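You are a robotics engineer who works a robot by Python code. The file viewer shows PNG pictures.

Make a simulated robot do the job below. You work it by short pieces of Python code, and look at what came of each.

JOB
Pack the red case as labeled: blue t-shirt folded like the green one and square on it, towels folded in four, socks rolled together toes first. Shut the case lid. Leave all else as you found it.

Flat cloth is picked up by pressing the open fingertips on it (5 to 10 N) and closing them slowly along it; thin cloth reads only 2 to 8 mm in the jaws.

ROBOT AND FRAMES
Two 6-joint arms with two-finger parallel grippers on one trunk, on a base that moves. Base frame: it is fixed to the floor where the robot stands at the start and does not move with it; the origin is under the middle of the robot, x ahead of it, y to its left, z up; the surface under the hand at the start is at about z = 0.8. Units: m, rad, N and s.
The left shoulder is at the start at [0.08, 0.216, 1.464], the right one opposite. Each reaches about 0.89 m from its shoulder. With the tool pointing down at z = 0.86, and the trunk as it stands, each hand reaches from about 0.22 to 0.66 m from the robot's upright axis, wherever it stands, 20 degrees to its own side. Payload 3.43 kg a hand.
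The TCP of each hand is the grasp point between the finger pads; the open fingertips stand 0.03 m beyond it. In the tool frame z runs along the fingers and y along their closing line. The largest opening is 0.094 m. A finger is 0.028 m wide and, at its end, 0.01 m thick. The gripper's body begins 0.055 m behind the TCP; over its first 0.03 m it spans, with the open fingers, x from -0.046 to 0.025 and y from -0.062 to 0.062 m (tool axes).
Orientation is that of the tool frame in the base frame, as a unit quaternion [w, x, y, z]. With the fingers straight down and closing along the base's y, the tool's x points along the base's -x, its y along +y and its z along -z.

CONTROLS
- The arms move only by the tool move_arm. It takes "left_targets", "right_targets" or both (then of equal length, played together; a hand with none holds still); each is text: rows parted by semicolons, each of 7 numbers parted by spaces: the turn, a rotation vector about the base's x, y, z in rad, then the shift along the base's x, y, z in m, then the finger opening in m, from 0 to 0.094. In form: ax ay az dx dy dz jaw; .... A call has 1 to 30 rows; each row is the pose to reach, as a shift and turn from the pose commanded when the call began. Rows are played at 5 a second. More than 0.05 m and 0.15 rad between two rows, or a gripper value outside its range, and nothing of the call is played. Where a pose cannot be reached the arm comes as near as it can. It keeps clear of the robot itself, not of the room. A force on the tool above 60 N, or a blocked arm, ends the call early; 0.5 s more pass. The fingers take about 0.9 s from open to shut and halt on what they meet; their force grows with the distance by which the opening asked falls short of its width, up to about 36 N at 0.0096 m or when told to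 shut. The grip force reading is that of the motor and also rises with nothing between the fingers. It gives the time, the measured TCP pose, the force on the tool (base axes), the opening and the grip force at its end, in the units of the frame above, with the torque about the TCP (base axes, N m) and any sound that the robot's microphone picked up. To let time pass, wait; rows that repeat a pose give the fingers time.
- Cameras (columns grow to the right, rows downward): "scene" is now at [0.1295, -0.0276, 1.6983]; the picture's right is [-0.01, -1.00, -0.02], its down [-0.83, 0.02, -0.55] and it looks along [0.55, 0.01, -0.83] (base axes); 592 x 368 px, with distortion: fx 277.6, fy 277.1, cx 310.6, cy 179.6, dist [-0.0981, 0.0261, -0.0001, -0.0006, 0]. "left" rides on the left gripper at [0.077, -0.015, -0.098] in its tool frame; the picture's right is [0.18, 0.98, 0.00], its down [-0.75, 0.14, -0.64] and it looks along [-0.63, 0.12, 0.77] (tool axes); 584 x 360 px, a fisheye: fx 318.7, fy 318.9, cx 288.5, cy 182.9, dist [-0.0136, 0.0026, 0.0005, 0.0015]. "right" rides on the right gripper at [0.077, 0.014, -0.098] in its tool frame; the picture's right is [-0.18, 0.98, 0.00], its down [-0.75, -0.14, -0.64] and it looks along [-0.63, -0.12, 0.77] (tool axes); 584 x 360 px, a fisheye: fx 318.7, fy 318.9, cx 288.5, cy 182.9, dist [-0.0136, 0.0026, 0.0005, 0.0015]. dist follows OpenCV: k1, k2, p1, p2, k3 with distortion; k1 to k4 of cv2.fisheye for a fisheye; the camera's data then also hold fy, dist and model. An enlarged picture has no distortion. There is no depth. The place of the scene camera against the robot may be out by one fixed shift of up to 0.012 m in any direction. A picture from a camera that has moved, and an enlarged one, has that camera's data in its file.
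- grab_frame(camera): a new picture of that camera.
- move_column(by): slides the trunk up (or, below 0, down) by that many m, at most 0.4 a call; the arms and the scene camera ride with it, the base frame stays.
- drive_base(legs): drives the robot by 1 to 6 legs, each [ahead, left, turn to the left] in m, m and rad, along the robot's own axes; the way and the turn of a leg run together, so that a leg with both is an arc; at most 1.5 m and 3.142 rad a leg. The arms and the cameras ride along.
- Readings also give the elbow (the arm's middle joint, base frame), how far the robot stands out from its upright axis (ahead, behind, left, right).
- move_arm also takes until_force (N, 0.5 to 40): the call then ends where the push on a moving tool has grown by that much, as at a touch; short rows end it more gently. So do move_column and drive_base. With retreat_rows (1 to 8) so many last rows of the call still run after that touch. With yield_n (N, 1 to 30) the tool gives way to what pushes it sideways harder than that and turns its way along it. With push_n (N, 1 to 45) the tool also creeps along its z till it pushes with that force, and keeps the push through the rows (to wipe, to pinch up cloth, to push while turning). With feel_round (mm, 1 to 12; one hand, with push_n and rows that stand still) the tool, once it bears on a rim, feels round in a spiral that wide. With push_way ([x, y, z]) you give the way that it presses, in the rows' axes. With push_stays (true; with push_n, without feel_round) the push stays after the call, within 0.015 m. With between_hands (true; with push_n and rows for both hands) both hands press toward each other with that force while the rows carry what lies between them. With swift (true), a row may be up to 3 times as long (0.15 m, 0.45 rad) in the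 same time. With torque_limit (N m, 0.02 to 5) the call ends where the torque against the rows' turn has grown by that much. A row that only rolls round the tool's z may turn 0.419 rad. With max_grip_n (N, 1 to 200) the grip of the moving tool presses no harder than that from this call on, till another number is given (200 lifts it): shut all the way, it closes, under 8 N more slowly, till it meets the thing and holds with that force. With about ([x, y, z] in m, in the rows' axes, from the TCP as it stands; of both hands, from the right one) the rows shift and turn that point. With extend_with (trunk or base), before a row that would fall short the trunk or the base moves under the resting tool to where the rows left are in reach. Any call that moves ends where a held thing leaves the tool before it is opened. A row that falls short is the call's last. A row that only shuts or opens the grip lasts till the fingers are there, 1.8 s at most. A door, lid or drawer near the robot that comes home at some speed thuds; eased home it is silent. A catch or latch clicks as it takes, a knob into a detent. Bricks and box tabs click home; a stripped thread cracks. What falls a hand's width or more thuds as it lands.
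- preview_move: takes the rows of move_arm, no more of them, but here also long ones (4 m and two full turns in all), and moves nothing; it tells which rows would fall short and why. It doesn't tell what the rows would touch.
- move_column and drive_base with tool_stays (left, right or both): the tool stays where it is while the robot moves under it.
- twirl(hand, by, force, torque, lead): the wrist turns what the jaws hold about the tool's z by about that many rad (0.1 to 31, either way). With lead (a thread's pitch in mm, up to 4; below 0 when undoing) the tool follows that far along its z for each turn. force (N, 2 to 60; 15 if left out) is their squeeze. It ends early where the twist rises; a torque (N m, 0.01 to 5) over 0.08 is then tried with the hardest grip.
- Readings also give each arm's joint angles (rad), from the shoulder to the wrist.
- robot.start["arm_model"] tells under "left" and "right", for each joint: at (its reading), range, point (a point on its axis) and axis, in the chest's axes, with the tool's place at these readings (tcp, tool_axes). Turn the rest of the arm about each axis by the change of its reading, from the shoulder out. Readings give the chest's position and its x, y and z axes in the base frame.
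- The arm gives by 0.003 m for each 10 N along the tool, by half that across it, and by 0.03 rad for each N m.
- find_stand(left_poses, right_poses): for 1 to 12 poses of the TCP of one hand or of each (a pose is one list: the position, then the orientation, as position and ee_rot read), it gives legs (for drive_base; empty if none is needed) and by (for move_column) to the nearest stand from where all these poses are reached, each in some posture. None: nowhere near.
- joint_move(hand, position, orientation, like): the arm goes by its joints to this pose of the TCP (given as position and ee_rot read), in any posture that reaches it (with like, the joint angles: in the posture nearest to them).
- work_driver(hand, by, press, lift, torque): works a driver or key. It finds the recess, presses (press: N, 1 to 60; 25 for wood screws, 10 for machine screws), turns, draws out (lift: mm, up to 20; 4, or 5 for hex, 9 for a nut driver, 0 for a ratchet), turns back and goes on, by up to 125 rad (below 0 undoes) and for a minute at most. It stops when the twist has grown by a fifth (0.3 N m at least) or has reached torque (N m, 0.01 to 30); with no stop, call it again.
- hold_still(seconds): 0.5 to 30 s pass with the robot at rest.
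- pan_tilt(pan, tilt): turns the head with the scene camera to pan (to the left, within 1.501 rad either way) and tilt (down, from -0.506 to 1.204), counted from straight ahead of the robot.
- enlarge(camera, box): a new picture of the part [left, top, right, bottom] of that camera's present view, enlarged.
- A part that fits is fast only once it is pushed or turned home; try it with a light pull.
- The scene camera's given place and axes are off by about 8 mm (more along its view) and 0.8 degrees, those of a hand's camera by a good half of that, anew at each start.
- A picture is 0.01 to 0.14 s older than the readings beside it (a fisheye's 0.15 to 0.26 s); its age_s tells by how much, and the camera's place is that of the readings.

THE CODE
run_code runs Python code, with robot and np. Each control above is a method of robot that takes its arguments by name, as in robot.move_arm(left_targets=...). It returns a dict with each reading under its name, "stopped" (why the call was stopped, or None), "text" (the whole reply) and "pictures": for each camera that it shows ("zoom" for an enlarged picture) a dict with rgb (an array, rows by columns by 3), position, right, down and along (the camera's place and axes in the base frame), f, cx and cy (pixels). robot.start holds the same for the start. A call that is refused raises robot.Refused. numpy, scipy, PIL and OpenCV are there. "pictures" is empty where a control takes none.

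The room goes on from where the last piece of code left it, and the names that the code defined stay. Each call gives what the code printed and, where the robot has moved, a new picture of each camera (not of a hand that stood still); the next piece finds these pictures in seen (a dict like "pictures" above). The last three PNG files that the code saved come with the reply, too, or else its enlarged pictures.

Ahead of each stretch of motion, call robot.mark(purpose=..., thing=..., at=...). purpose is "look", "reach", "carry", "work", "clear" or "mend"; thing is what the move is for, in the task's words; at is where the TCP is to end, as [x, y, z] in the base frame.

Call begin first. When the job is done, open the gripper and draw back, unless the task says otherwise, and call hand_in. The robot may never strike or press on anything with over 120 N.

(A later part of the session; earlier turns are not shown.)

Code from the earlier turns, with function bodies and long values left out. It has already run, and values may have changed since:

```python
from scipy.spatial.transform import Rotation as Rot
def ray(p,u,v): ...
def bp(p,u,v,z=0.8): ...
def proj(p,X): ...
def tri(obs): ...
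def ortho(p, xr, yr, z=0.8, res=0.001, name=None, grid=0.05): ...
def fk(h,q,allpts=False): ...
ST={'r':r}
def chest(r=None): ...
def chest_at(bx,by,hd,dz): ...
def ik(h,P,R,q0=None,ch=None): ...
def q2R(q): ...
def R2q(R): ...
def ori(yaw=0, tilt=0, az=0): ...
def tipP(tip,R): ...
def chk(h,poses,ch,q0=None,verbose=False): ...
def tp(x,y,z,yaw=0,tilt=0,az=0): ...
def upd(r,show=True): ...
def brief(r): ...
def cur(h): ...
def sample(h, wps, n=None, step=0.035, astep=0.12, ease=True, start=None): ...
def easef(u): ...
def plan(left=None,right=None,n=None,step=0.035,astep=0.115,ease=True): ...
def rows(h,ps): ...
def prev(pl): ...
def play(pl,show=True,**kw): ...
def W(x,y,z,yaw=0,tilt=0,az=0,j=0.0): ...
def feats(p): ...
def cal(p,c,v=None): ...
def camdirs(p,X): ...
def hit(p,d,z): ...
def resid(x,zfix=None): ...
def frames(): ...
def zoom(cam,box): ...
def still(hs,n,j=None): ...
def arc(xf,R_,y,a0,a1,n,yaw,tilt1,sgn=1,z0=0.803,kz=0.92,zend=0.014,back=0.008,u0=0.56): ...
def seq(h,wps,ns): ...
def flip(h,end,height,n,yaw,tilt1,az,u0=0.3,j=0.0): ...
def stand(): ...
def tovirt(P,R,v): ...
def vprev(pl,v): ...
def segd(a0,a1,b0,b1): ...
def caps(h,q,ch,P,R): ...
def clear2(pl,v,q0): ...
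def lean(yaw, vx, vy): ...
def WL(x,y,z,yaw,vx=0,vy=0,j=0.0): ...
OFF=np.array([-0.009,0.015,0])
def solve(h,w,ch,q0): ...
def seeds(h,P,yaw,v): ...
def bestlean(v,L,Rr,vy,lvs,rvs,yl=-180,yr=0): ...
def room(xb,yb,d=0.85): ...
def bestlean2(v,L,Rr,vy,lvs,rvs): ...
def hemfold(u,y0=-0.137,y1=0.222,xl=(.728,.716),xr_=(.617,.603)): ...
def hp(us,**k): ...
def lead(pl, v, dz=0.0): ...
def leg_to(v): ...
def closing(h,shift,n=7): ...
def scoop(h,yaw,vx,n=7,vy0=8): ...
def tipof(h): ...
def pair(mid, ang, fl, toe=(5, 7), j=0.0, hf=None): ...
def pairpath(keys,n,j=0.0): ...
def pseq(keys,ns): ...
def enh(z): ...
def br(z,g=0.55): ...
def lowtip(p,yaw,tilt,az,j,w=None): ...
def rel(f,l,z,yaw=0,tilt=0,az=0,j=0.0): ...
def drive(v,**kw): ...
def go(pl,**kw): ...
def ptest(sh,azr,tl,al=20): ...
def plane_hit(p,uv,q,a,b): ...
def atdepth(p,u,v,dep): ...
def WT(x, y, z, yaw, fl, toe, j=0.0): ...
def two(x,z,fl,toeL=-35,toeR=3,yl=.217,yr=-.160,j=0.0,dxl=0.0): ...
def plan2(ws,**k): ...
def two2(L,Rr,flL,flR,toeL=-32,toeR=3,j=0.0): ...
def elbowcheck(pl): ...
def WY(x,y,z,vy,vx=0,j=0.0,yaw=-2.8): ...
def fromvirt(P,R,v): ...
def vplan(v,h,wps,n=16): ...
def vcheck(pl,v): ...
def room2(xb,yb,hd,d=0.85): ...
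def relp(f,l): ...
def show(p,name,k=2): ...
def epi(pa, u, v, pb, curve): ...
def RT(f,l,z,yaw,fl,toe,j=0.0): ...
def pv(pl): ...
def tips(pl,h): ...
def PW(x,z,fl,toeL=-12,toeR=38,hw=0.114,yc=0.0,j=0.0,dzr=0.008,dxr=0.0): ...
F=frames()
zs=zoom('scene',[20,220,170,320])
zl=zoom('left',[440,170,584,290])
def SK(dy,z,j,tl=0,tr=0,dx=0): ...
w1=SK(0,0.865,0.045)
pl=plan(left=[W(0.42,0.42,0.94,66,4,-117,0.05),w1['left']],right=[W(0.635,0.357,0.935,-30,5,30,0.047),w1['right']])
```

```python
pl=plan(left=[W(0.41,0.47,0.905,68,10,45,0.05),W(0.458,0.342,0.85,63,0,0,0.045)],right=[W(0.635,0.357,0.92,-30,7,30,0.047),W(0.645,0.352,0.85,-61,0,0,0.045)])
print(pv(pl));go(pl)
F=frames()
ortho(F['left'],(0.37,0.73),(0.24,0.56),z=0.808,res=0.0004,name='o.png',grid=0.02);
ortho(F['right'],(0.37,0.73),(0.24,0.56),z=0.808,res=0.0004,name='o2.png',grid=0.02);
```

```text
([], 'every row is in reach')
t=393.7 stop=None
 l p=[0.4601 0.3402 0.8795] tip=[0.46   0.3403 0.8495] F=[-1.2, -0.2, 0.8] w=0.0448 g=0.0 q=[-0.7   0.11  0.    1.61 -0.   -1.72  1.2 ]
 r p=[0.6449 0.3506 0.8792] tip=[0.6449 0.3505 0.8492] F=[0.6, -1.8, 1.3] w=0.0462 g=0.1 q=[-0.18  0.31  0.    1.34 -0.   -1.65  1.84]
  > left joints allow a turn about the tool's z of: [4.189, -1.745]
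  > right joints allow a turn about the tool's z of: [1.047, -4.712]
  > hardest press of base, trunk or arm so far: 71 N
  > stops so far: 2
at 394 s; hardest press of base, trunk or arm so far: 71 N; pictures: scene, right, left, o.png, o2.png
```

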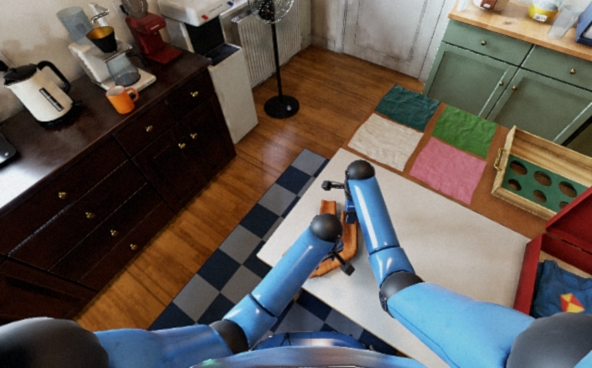

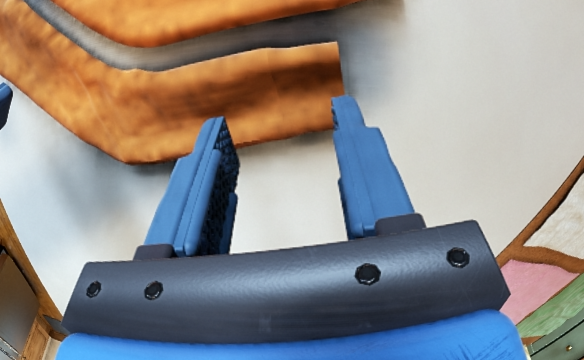

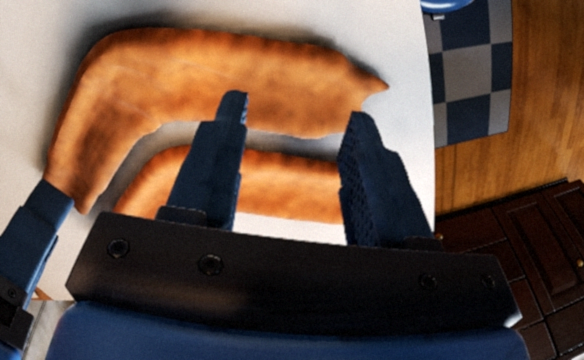

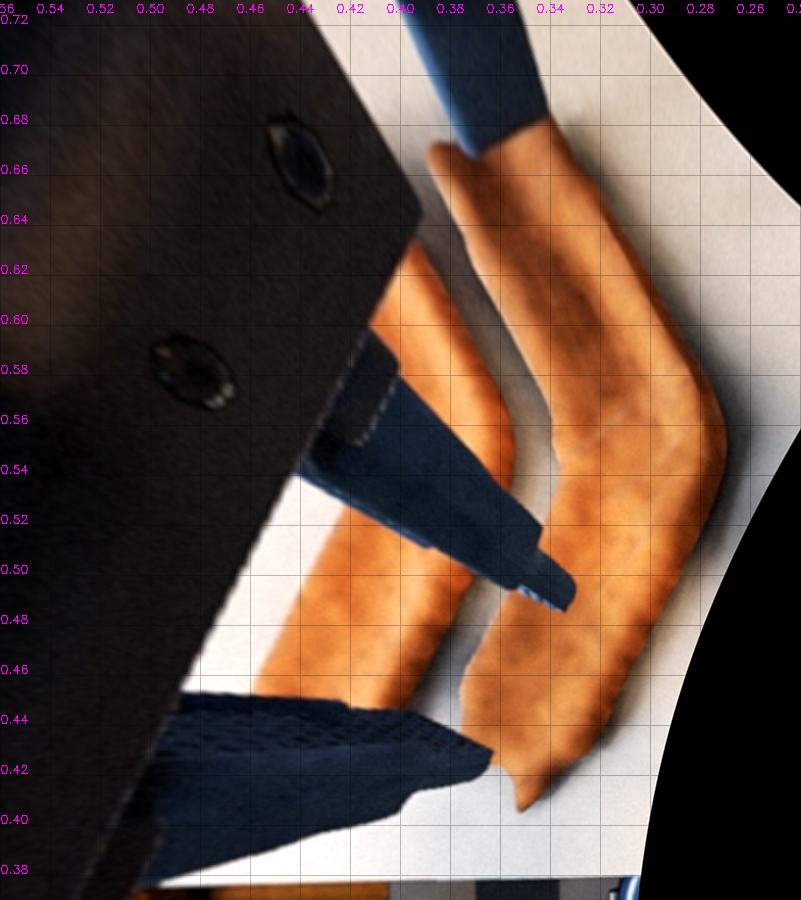

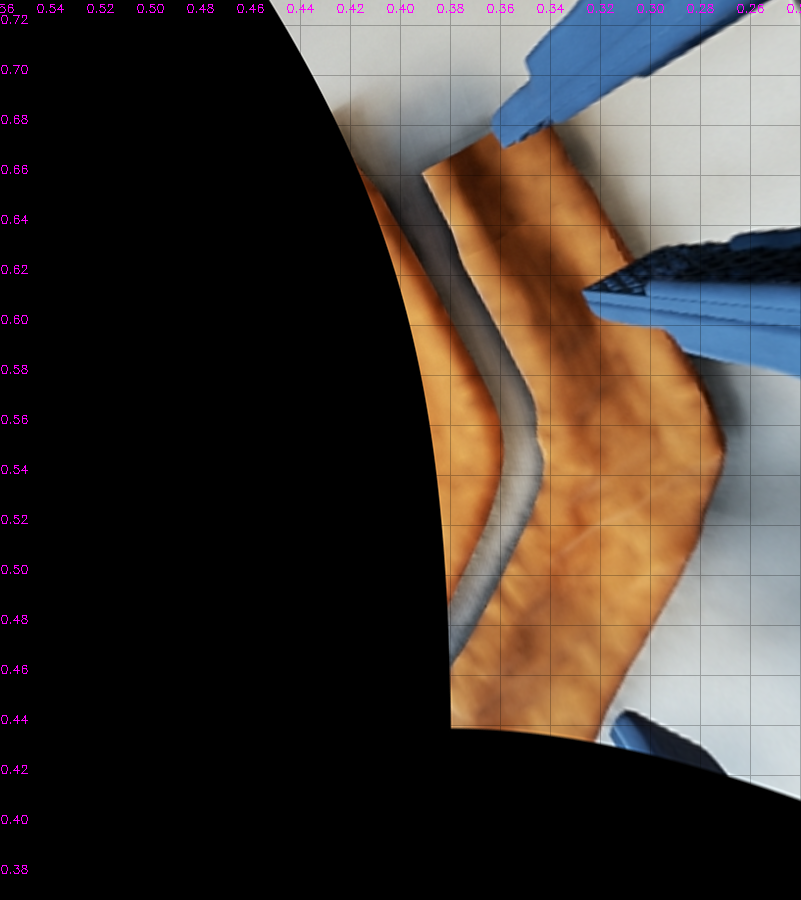

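```python
robot.mark(purpose='work',thing='pinch the right sock at foot and leg',at=[0.641,0.35,0.834])
go(plan(left=[W(0.461,0.341,0.807,63,0,0,0.04)],right=[W(0.641,0.35,0.807,-61,0,0,0.04)],n=4))
play(still(['left','right'],5),push_n=7)
play({h:closing(h,[0,0,0],6) for h in ['left','right']},push_n=7)
F=frames();show(F['left'],'l.png');show(F['right'],'r.png')
```

```text
t=395.2 stop=None
 l p=[0.461  0.3414 0.8377] tip=[0.461  0.3413 0.8077] F=[-1.2, 0.5, 0.8] w=0.0377 g=0.1 q=[-0.7   0.11  0.    1.48  0.   -1.58  1.19]
 r p=[0.6418 0.3494 0.8371] tip=[0.6419 0.3496 0.8071] F=[0.2, -1.2, 0.2] w=0.0403 g=0.0 q=[-0.18  0.31  0.    1.2   0.   -1.51  1.85]
  > left joints allow a turn about the tool's z of: [4.189, -1.745]
  > right joints allow a turn about the tool's z of: [1.047, -4.712]
  > hardest press of base, trunk or arm so far: 71 N
  > stops so far: 2
t=396.5 stop=None
 l p=[0.4609 0.3407 0.8322] tip=[0.461  0.3406 0.8022] F=[-1.1, 1.6, 8.6] w=0.0403 g=0.0 q=[-0.7   0.11  0.    1.46  0.   -1.56  1.19]
 r p=[0.6417 0.3492 0.8322] tip=[0.6418 0.3494 0.8022] F=[-0.1, -1.8, 6.2] w=0.0403 g=0.4 q=[-0.18  0.32  0.    1.18  0.   -1.49  1.84]
  > left joints allow a turn about the tool's z of: [4.189, -1.745]
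  > right joints allow a turn about the tool's z of: [1.047, -4.712]
  > hardest press of base, trunk or arm so far: 71 N
  > stops so far: 2
t=404.8 stop=None
 l p=[0.4619 0.3407 0.8324] tip=[0.4621 0.3407 0.8024] F=[0.9, 1.3, 5.1] w=0.0037 g=10.2 q=[-0.7   0.11  0.    1.46  0.   -1.56  1.19]
 r p=[0.6406 0.3494 0.8322] tip=[0.6407 0.3496 0.8022] F=[-2.9, -1.4, 7.2] w=0.0037 g=35.9 q=[-0.18  0.31  0.    1.18  0.   -1.49  1.84]
  > left joints allow a turn about the tool's z of: [4.189, -1.745]
  > right joints allow a turn about the tool's z of: [1.047, -4.712]
  > hardest press of base, trunk or arm so far: 71 N
  > stops so far: 2
at 405 s; hardest press of base, trunk or arm so far: 71 N; pictures: scene, right, left, l.png, r.png
```

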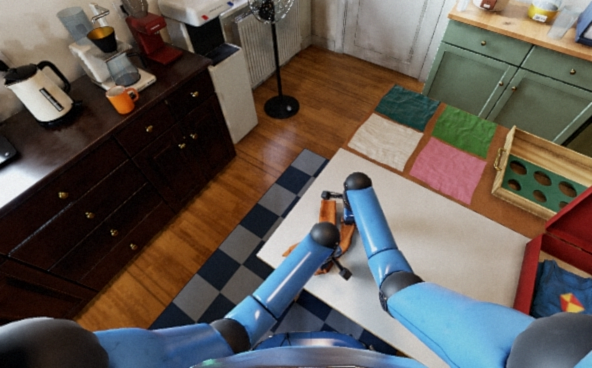

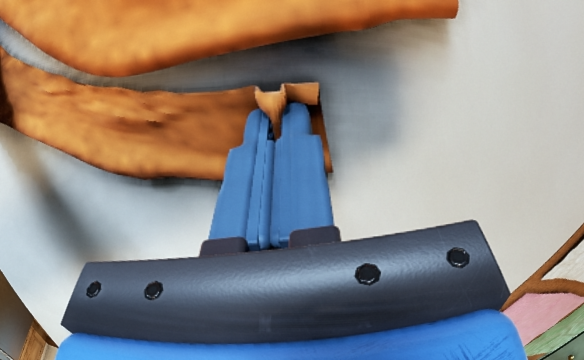

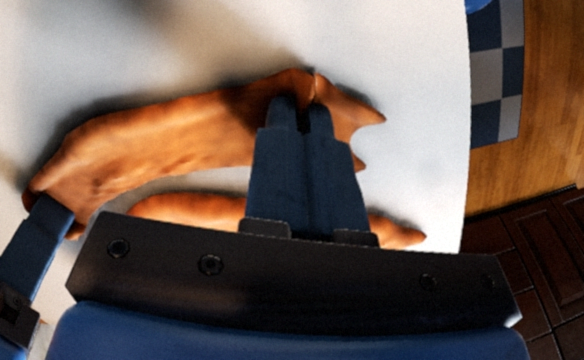

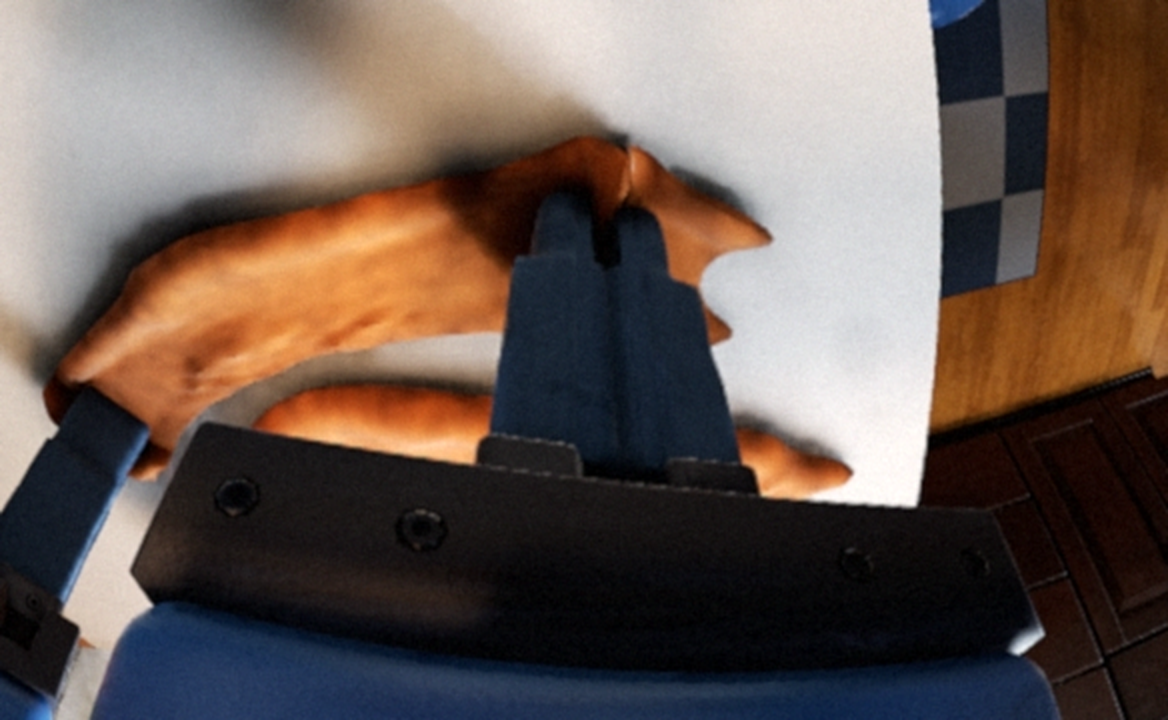

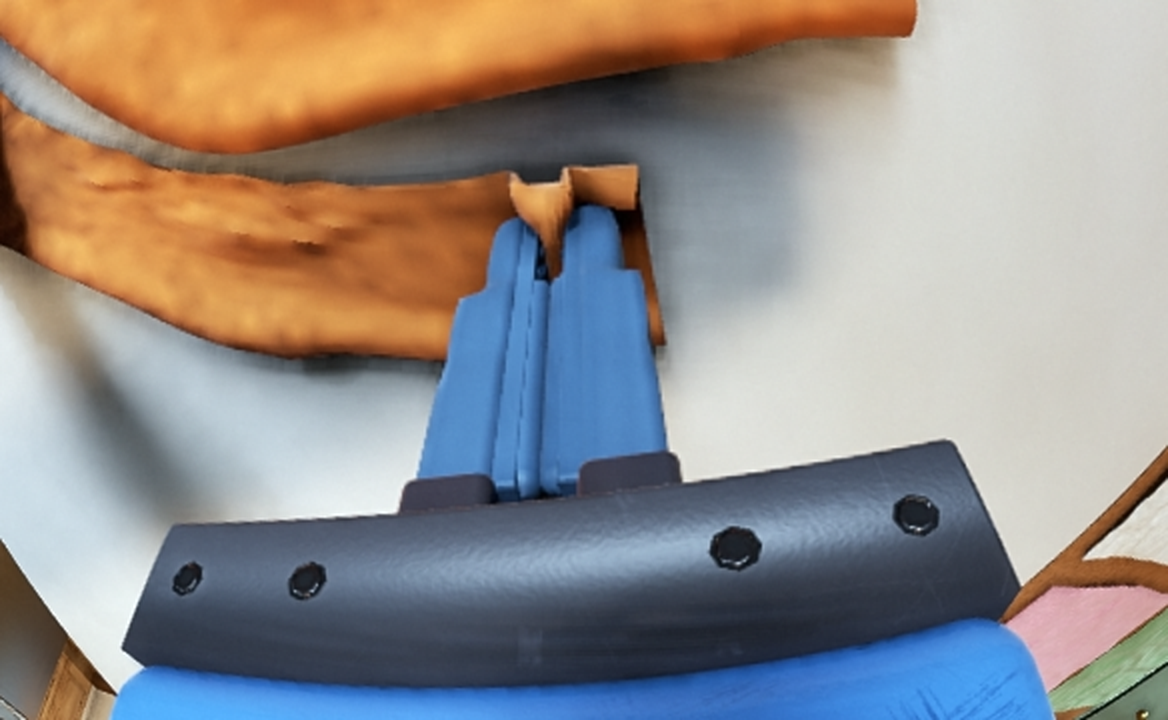

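```python
robot.mark(purpose='carry',thing='right sock onto the left sock',at=[0.624,0.427,0.843])
def S2(u,dy,z,tl):
    L=np.array([0.461,0.341])+u*0.017*np.array([np.cos(np.radians(-27)),np.sin(np.radians(-27))])+[0,dy]
    Rr=np.array([0.641,0.35])-u*0.017*np.array([np.cos(np.radians(29)),np.sin(np.radians(29))])+[0,dy]
    return {'left':W(*L,z,63,tl,-27,0.0),'right':W(*Rr,z,-61,0,0,0.0)}
pl=plan2([S2(0.15,0,0.83,6),S2(0.4,0.015,0.858,14),S2(0.7,0.052,0.858,20),S2(0.95,0.074,0.836,22),S2(1,0.086,0.815,22)],n=14)
print(pv(pl));go(pl)
F=frames();show(F['left'],'l.png');show(F['right'],'r.png')
zs=zoom('scene',[260,180,400,290]);show(zs,'z2.png')
```

```text
([], 'every row is in reach')
t=408.2 stop=None
 l p=[0.4656 0.4243 0.8398] tip=[0.4754 0.4192 0.8119] F=[-1.7, 1.5, 1.1] w=0.0037 g=9.4 q=[-0.36 -0.04  0.    1.61  0.26 -1.29  0.82]
 r p=[0.6271 0.4277 0.842 ] tip=[0.627  0.4278 0.812 ] F=[1.1, -0.6, 0.6] w=0.0037 g=36.4 q=[-0.3   0.49  0.    0.94  0.   -1.43  1.97]
  > left joints allow a turn about the tool's z of: [3.84, -2.094]
  > right joints allow a turn about the tool's z of: [0.873, -4.887]
  > hardest press of base, trunk or arm so far: 71 N
  > stops so far: 2
at 408 s; hardest press of base, trunk or arm so far: 71 N; pictures: scene, right, left, l.png, r.png, z2.png
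```

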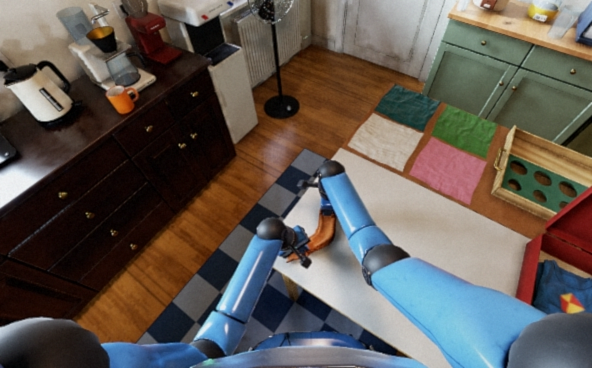

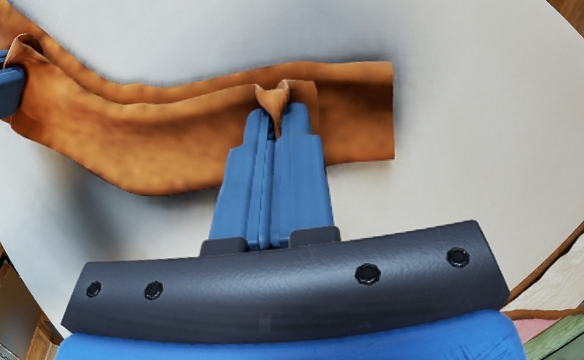

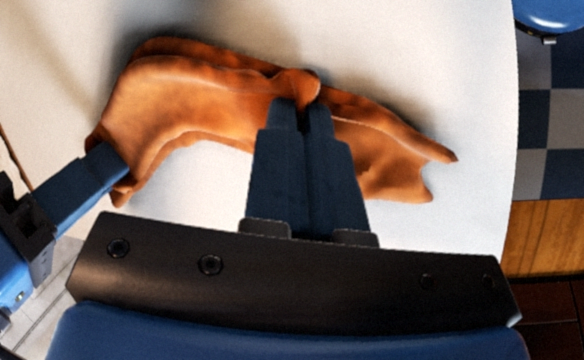

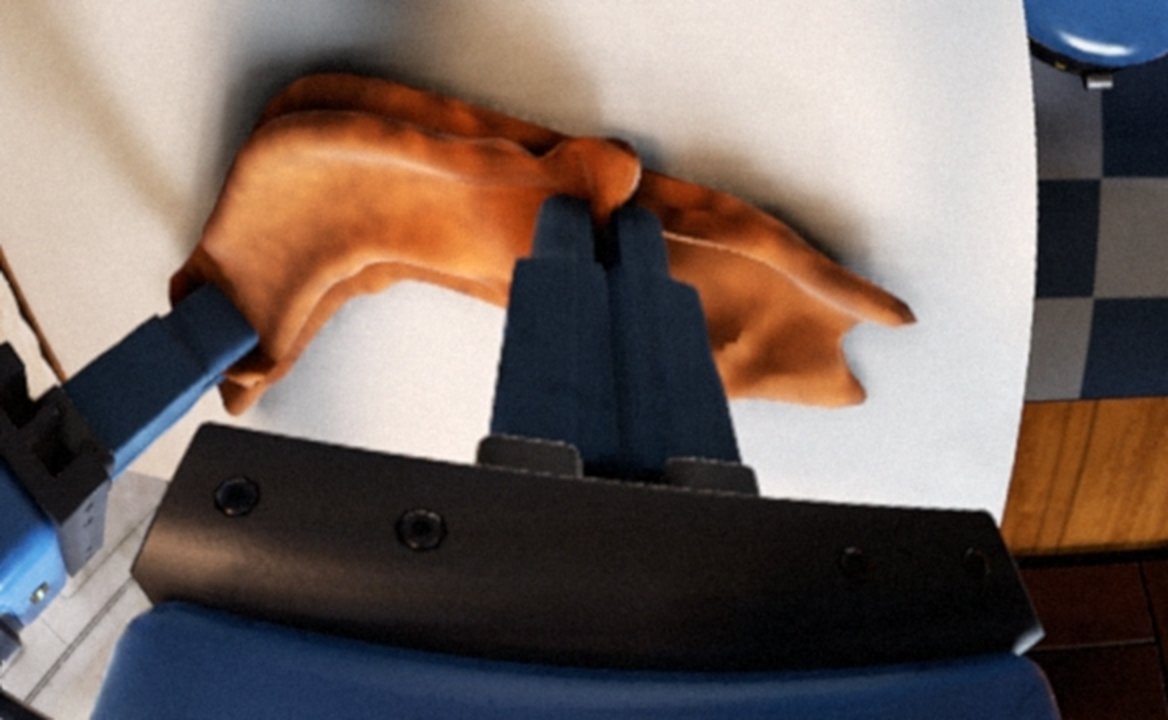

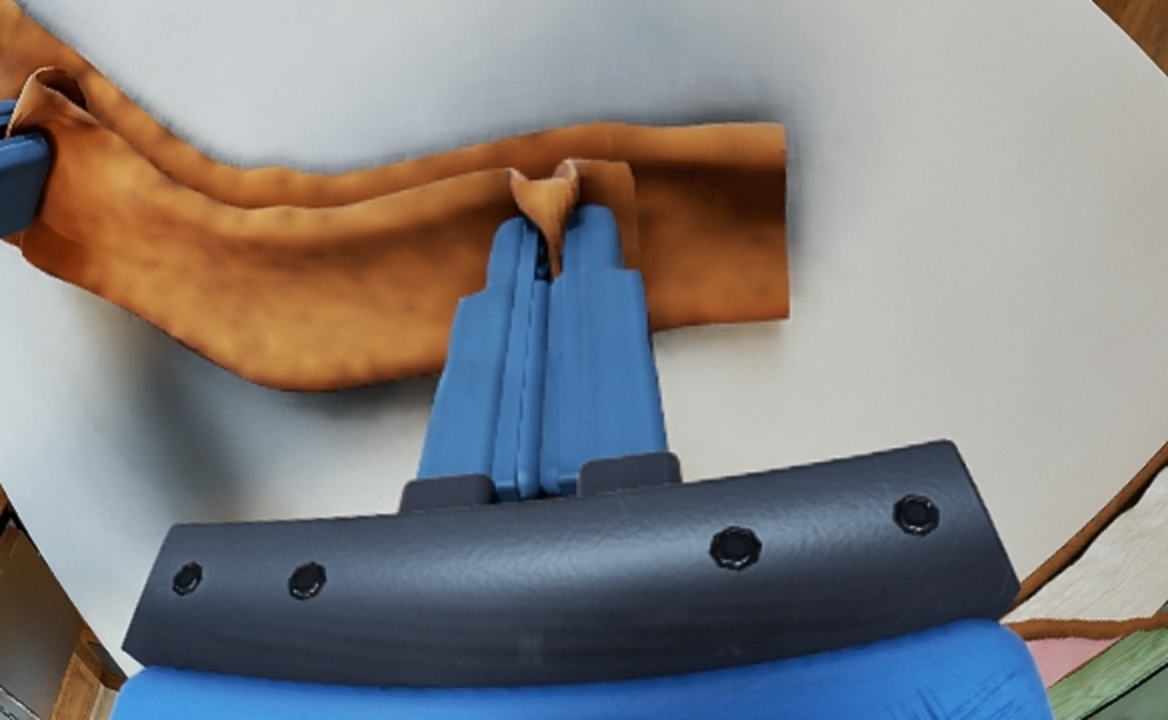

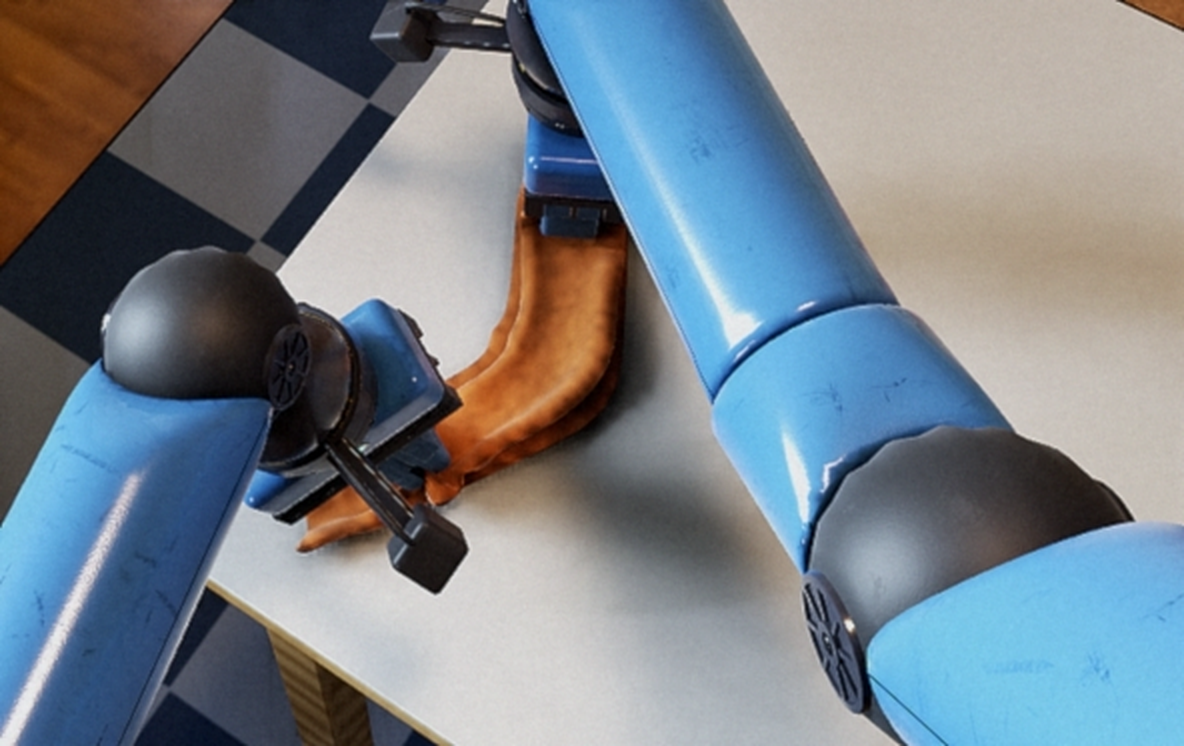

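```python
robot.mark(purpose='clear',thing='upper sock: let go and smooth out the pinches',at=[0.44,0.45,0.9])
dl=np.array([np.cos(np.radians(-27)),np.sin(np.radians(-27))]);dr=np.array([np.cos(np.radians(29)),np.sin(np.radians(29))])
L0=tipof('left')[:2];R0=tipof('right')[:2]
pL=[];pR=[]
for u in [0.15,0.35,0.55,0.75,0.9,1,1]:
    tl=22-19*u;j=0.004+0.038*u
    zL=0.8075+(j/2+0.01)*np.sin(np.radians(tl))
    pL.append(W(*(L0-dl*0.019*u),zL,63,tl,-27,j));pR.append(W(*(R0+dr*0.017*u),0.8085,-61,0,0,j))
for zL,s_ in [(0.825,0.022),(0.85,0.03),(0.868,0.04)]:
    pL.append(W(*(L0-dl*s_),zL,63,5,-27,0.042));pR.append(pR[-1])
pl={'left':pL,'right':pR};print(pv(pl));go(pl)
F=frames();show(F['left'],'l.png');show(F['right'],'r.png')
```

```text
([], 'every row is in reach')
t=410.6 stop=None
 l p=[0.4364 0.4392 0.898 ] tip=[0.4388 0.4379 0.8681] F=[-0.4, 0.1, 0.8] w=0.0418 g=0.0 q=[-0.41  0.01  0.    1.78  0.06 -1.72  0.92]
 r p=[0.6415 0.4356 0.8386] tip=[0.6415 0.4354 0.8086] F=[-0.8, -2.4, 0.3] w=0.0422 g=0.0 q=[-0.3   0.56  0.    0.81 -0.   -1.37  1.97]
  > left joints allow a turn about the tool's z of: [3.84, -2.094]
  > right joints allow a turn about the tool's z of: [1.047, -4.887]
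  > hardest press of base, trunk or arm so far: 71 N
  > stops so far: 2
at 411 s; hardest press of base, trunk or arm so far: 71 N; pictures: scene, right, left, l.png, r.png
```

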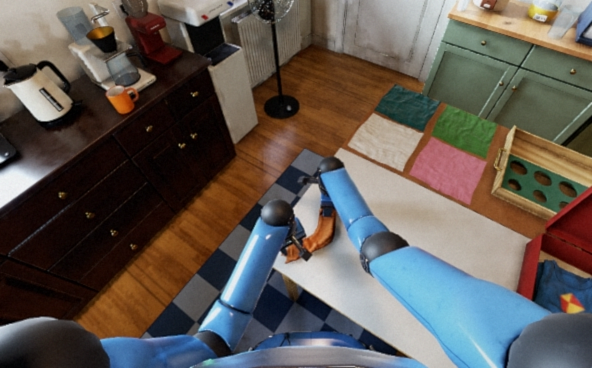

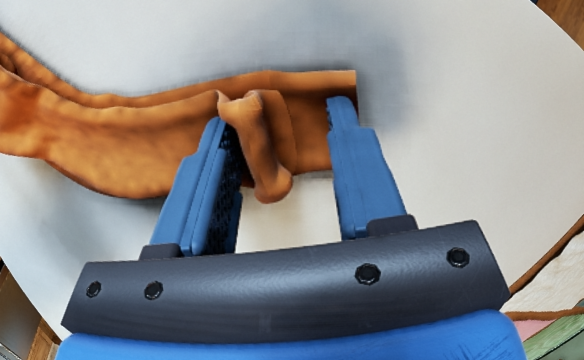

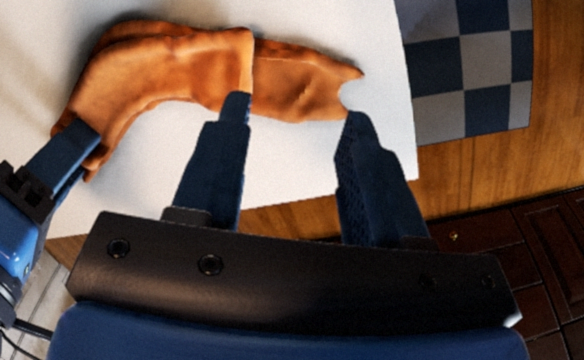

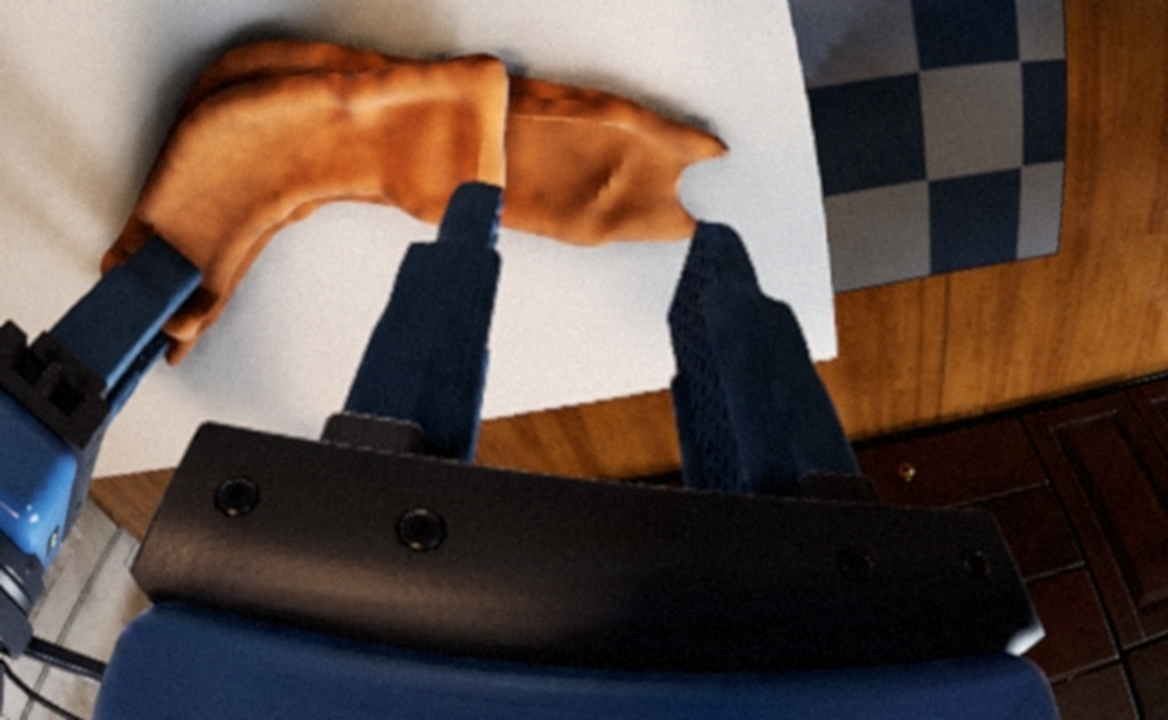

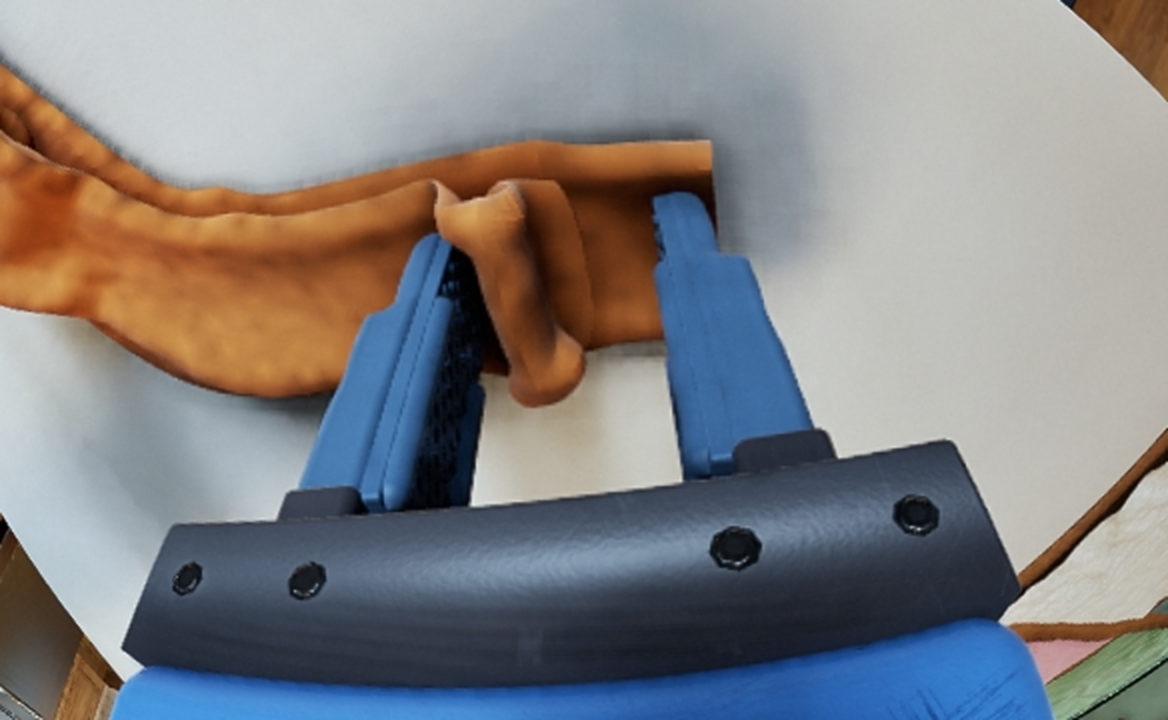

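```python
zl=zoom('left',[170,10,370,140]);show(zl,'z.png')
zr=zoom('right',[0,10,110,170]);show(zr,'z2.png',1.5)
zs=zoom('scene',[275,205,355,275]);show(zs,'z3.png')
```

```text
at 411 s; hardest press of base, trunk or arm so far: 71 N; pictures: z.png, z2.png, z3.png
```

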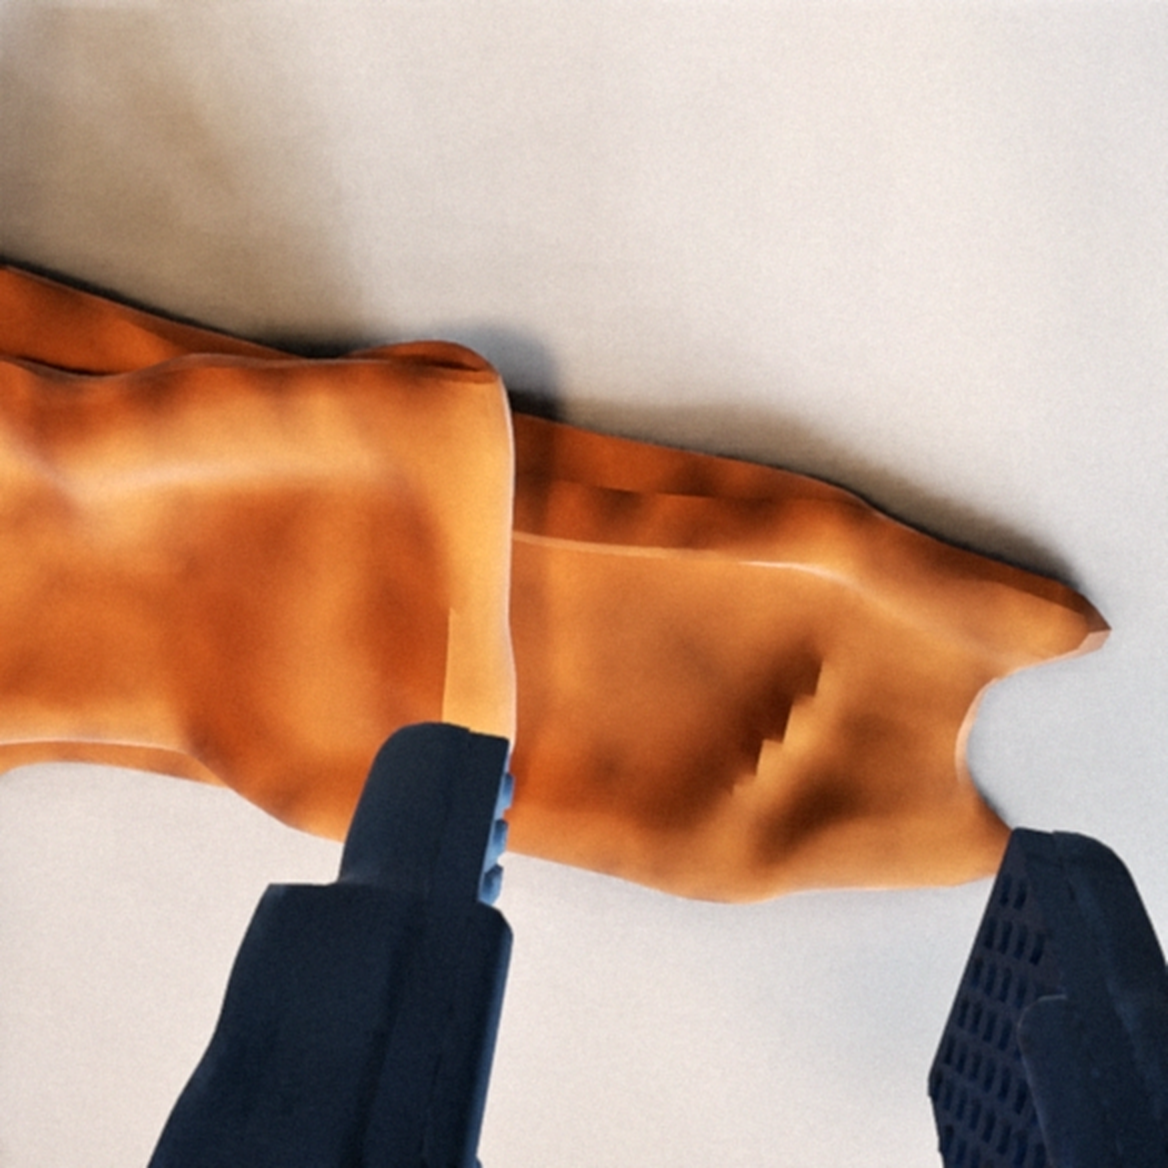

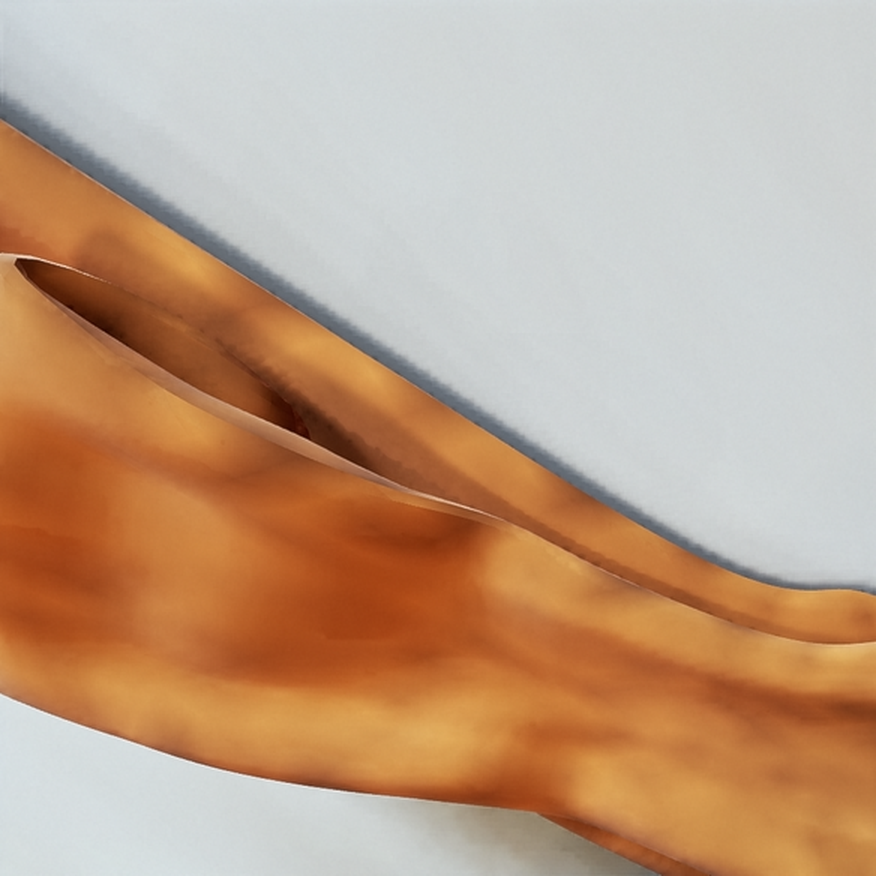

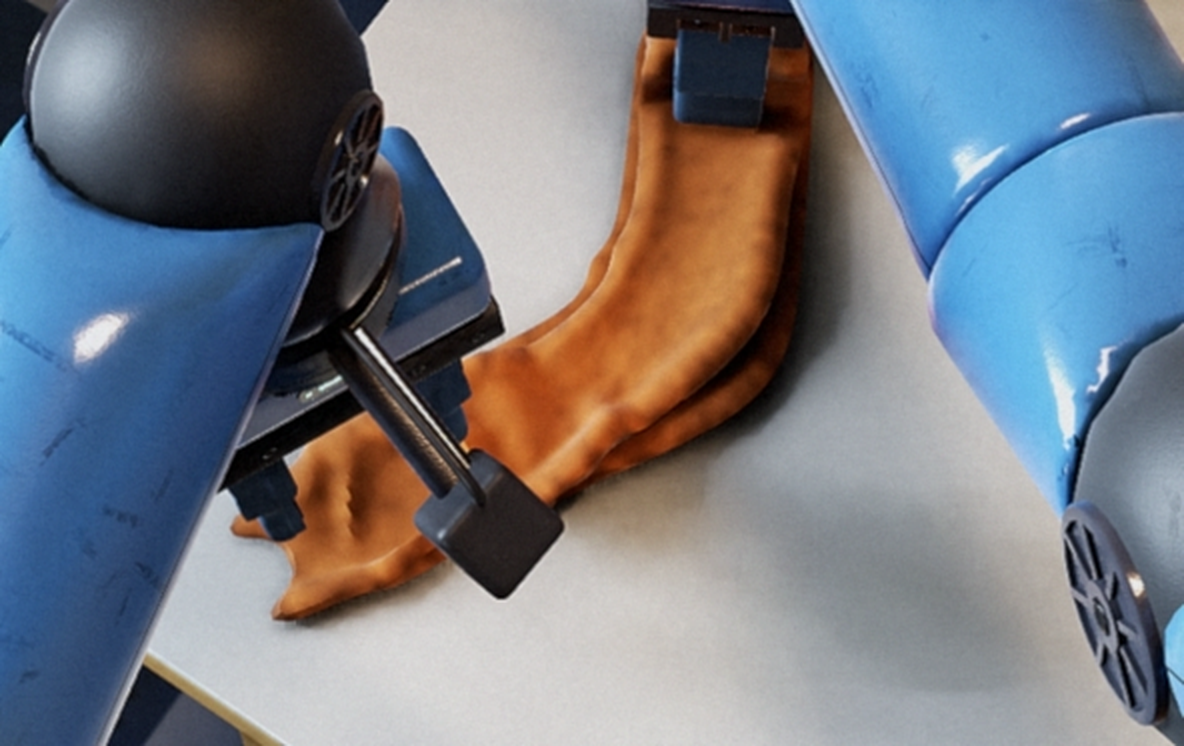

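```python
robot.mark(purpose='work',thing='pinch both cuffs together',at=[0.641,0.435,0.834])
play(still(['right'],5),push_n=8)
play({'right':closing('right',[0,0,0],6)},push_n=8)
F=frames();show(F['right'],'r.png')
```

```text
t=411.7 stop=None
 l p=[0.4364 0.4388 0.8979] tip=[0.4388 0.4375 0.868 ] F=[-0.2, 0.4, 0.7] w=0.0418 g=0.1 q=[-0.41  0.01  0.    1.78  0.06 -1.72  0.92]
 r p=[0.6418 0.4361 0.8333] tip=[0.6418 0.4359 0.8033] F=[-0.3, -3.2, 9.0] w=0.0422 g=0.6 q=[-0.29  0.57  0.    0.77 -0.   -1.35  1.97]
  > right joints allow a turn about the tool's z of: [1.047, -4.887]
  > hardest press of base, trunk or arm so far: 71 N
  > stops so far: 2
t=414.8 stop=None
 l p=[0.4362 0.4389 0.8981] tip=[0.4386 0.4376 0.8682] F=[-0.1, 0.4, 0.8] w=0.0418 g=0.1 q=[-0.41  0.01  0.    1.78  0.06 -1.72  0.92]
 r p=[0.6415 0.4363 0.8336] tip=[0.6414 0.4363 0.8036] F=[-1.3, -3.1, 9.2] w=0.0070 g=23.4 q=[-0.29  0.57  0.    0.77  0.   -1.35  1.96]
  > right joints allow a turn about the tool's z of: [1.047, -4.887]
  > hardest press of base, trunk or arm so far: 71 N
  > stops so far: 2
at 415 s; hardest press of base, trunk or arm so far: 71 N; pictures: scene, right, r.png
```

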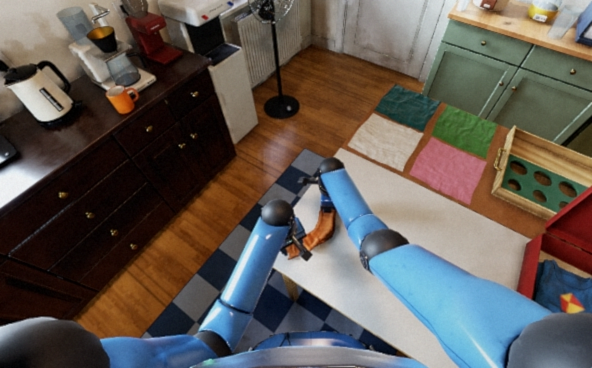

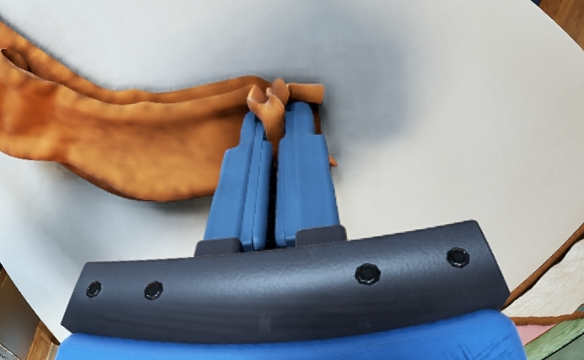

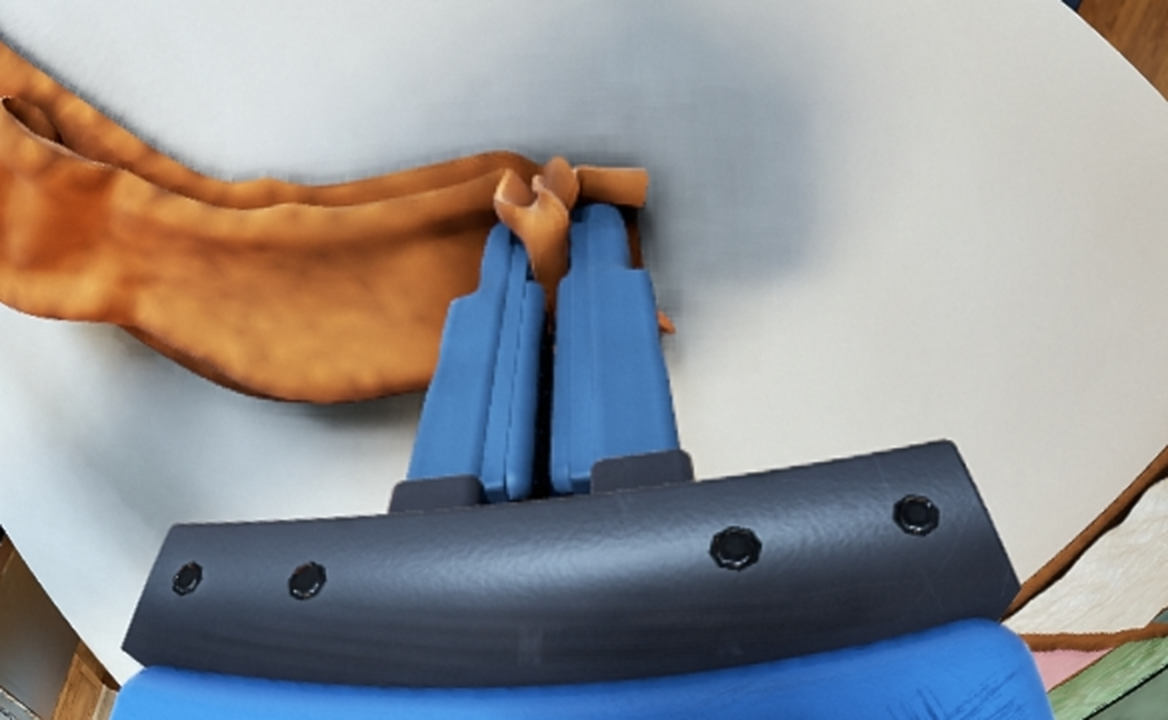

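```python
def RT2(f,l,z,yaw,fl,toe,dl=0,j=0.0):
    s=stand();Rz=Rot.from_rotvec([0,0,s[2]+np.radians(dl)]).as_matrix()
    R=Rz@Rot.from_rotvec([0,-np.radians(fl),0]).as_matrix()@lean(yaw,0,toe)
    return (tipP([*relp(f,l),z],R),R,j)
def torel(p):
    s=stand();d=np.array(p[:2])-s[:2];c,n=np.cos(s[2]),np.sin(s[2]);return np.round([c*d[0]+n*d[1],-n*d[0]+c*d[1],p[2]],4)
def RL(f,l,z,az,tilt,roll,j=0.0):
    # tool toward rel azimuth az, tilt from straight down, roll 0 = camera up, roll about tool z (deg)
    H=np.degrees(stand()[2]);R=ori(H+az+180,tilt,H+az)@Rot.from_rotvec([0,0,np.radians(roll)]).as_matrix()
    return (tipP([*relp(f,l),z],R),R,j)
def qpath(pl,h):
    ch=chest();s=stand();c,n=np.cos(s[2]),np.sin(s[2]);off=np.array([c*OFF[0]-n*OFF[1],n*OFF[0]+c*OFF[1],0])
    q=np.array(ST['r'][h+'_joint angles'],float);out=[]
    for P,R,j in pl[h]:
        q,e,m=ik(h,P+off,R,q,ch);out.append(np.r_[q,e])
    return np.round(out,2)
print(torel(tipof('left')),torel(tipof('right')))
pl=plan(right=[RT2(0.575,-0.06,0.88,-90,6,-2,-4),RT2(0.54,-0.05,1.05,-90,28,-8,6),RT2(0.52,-0.04,1.22,-90,52,-15,18)],
        left=[RL(0.425,0.12,0.91,-75,22,0,0.045),RL(0.45,0.17,0.96,-72,48,0,0.05),RL(0.47,0.13,0.99,-70,72,0,0.05)])
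print(len(pl['left']),pv(pl));print(qpath(pl,'left')[[0,5,10,-1]],qpath(pl,'right')[[0,5,10,-1]])
```

```text
[0.4163 0.0552 0.8682] [ 0.5822 -0.0614  0.8036]
20 ([], 'every row is in reach')
[[-0.41  0.02  0.    1.78  0.06 -1.74  0.97  0.  ]
 [-0.29 -0.02  0.    1.83  0.19 -1.75  1.39  0.  ]
 [-0.08 -0.06  0.    1.94  0.34 -1.76  1.9   0.  ]
 [ 0.36 -0.05  0.    1.74  1.24 -1.62  1.68  0.  ]] [[-0.29  0.54  0.    0.85  0.01 -1.39  1.96  0.  ]
 [-0.35  0.37  0.    1.41 -0.09 -1.65  1.95  0.  ]
 [-0.45  0.25  0.    1.94 -0.27 -1.8   1.86  0.  ]
 [-0.58  0.27  0.    2.4  -0.47 -1.82  1.65  0.  ]]
at 415 s; hardest press of base, trunk or arm so far: 71 N; pictures: scene
```

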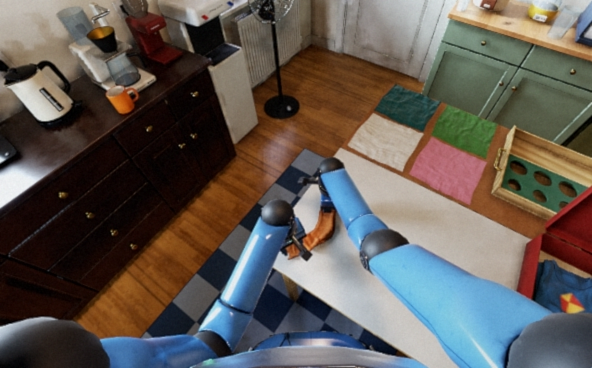

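```python
robot.mark(purpose='carry',thing='both socks: lift by the cuffs so the toes hang free',at=[*relp(0.50,-0.04),1.24])
pl=plan(right=[RT2(0.575,-0.06,0.88,-90,6,-2,-4),RT2(0.54,-0.05,1.05,-90,28,-8,6),RT2(0.52,-0.04,1.22,-90,52,-15,18)],
        left=[RL(0.425,0.12,0.91,-75,22,0,0.045),RL(0.45,0.17,0.98,-72,52,0,0.05),RL(0.47,0.13,1.045,-70,80,0,0.05)])
go(pl)
F=frames();show(F['left'],'l.png');show(F['right'],'r.png')
zs=zoom('scene',[250,110,400,205]);show(zs,'z3.png')
```

```text
t=419.4 stop=None
 l p=[0.4173 0.5469 1.0501] tip=[0.4413 0.5298 1.0448] F=[-1.3, 3.2, -1.6] w=0.0488 g=0.1 q=[ 0.39 -0.04  0.    1.79  1.4  -1.64  1.74]
 r p=[0.558  0.4042 1.2349] tip=[0.5781 0.4175 1.217 ] F=[1.2, -1.2, -0.9] w=0.0067 g=22.4 q=[-0.61  0.27  0.    2.4  -0.51 -1.81  1.65]
  > left joints allow a turn about the tool's z of: [4.712, -1.222]
  > right joints allow a turn about the tool's z of: [1.222, -4.538]
  > hardest press of base, trunk or arm so far: 71 N
  > stops so far: 2
at 420 s; hardest press of base, trunk or arm so far: 71 N; pictures: scene, right, left, l.png, r.png, z3.png
```

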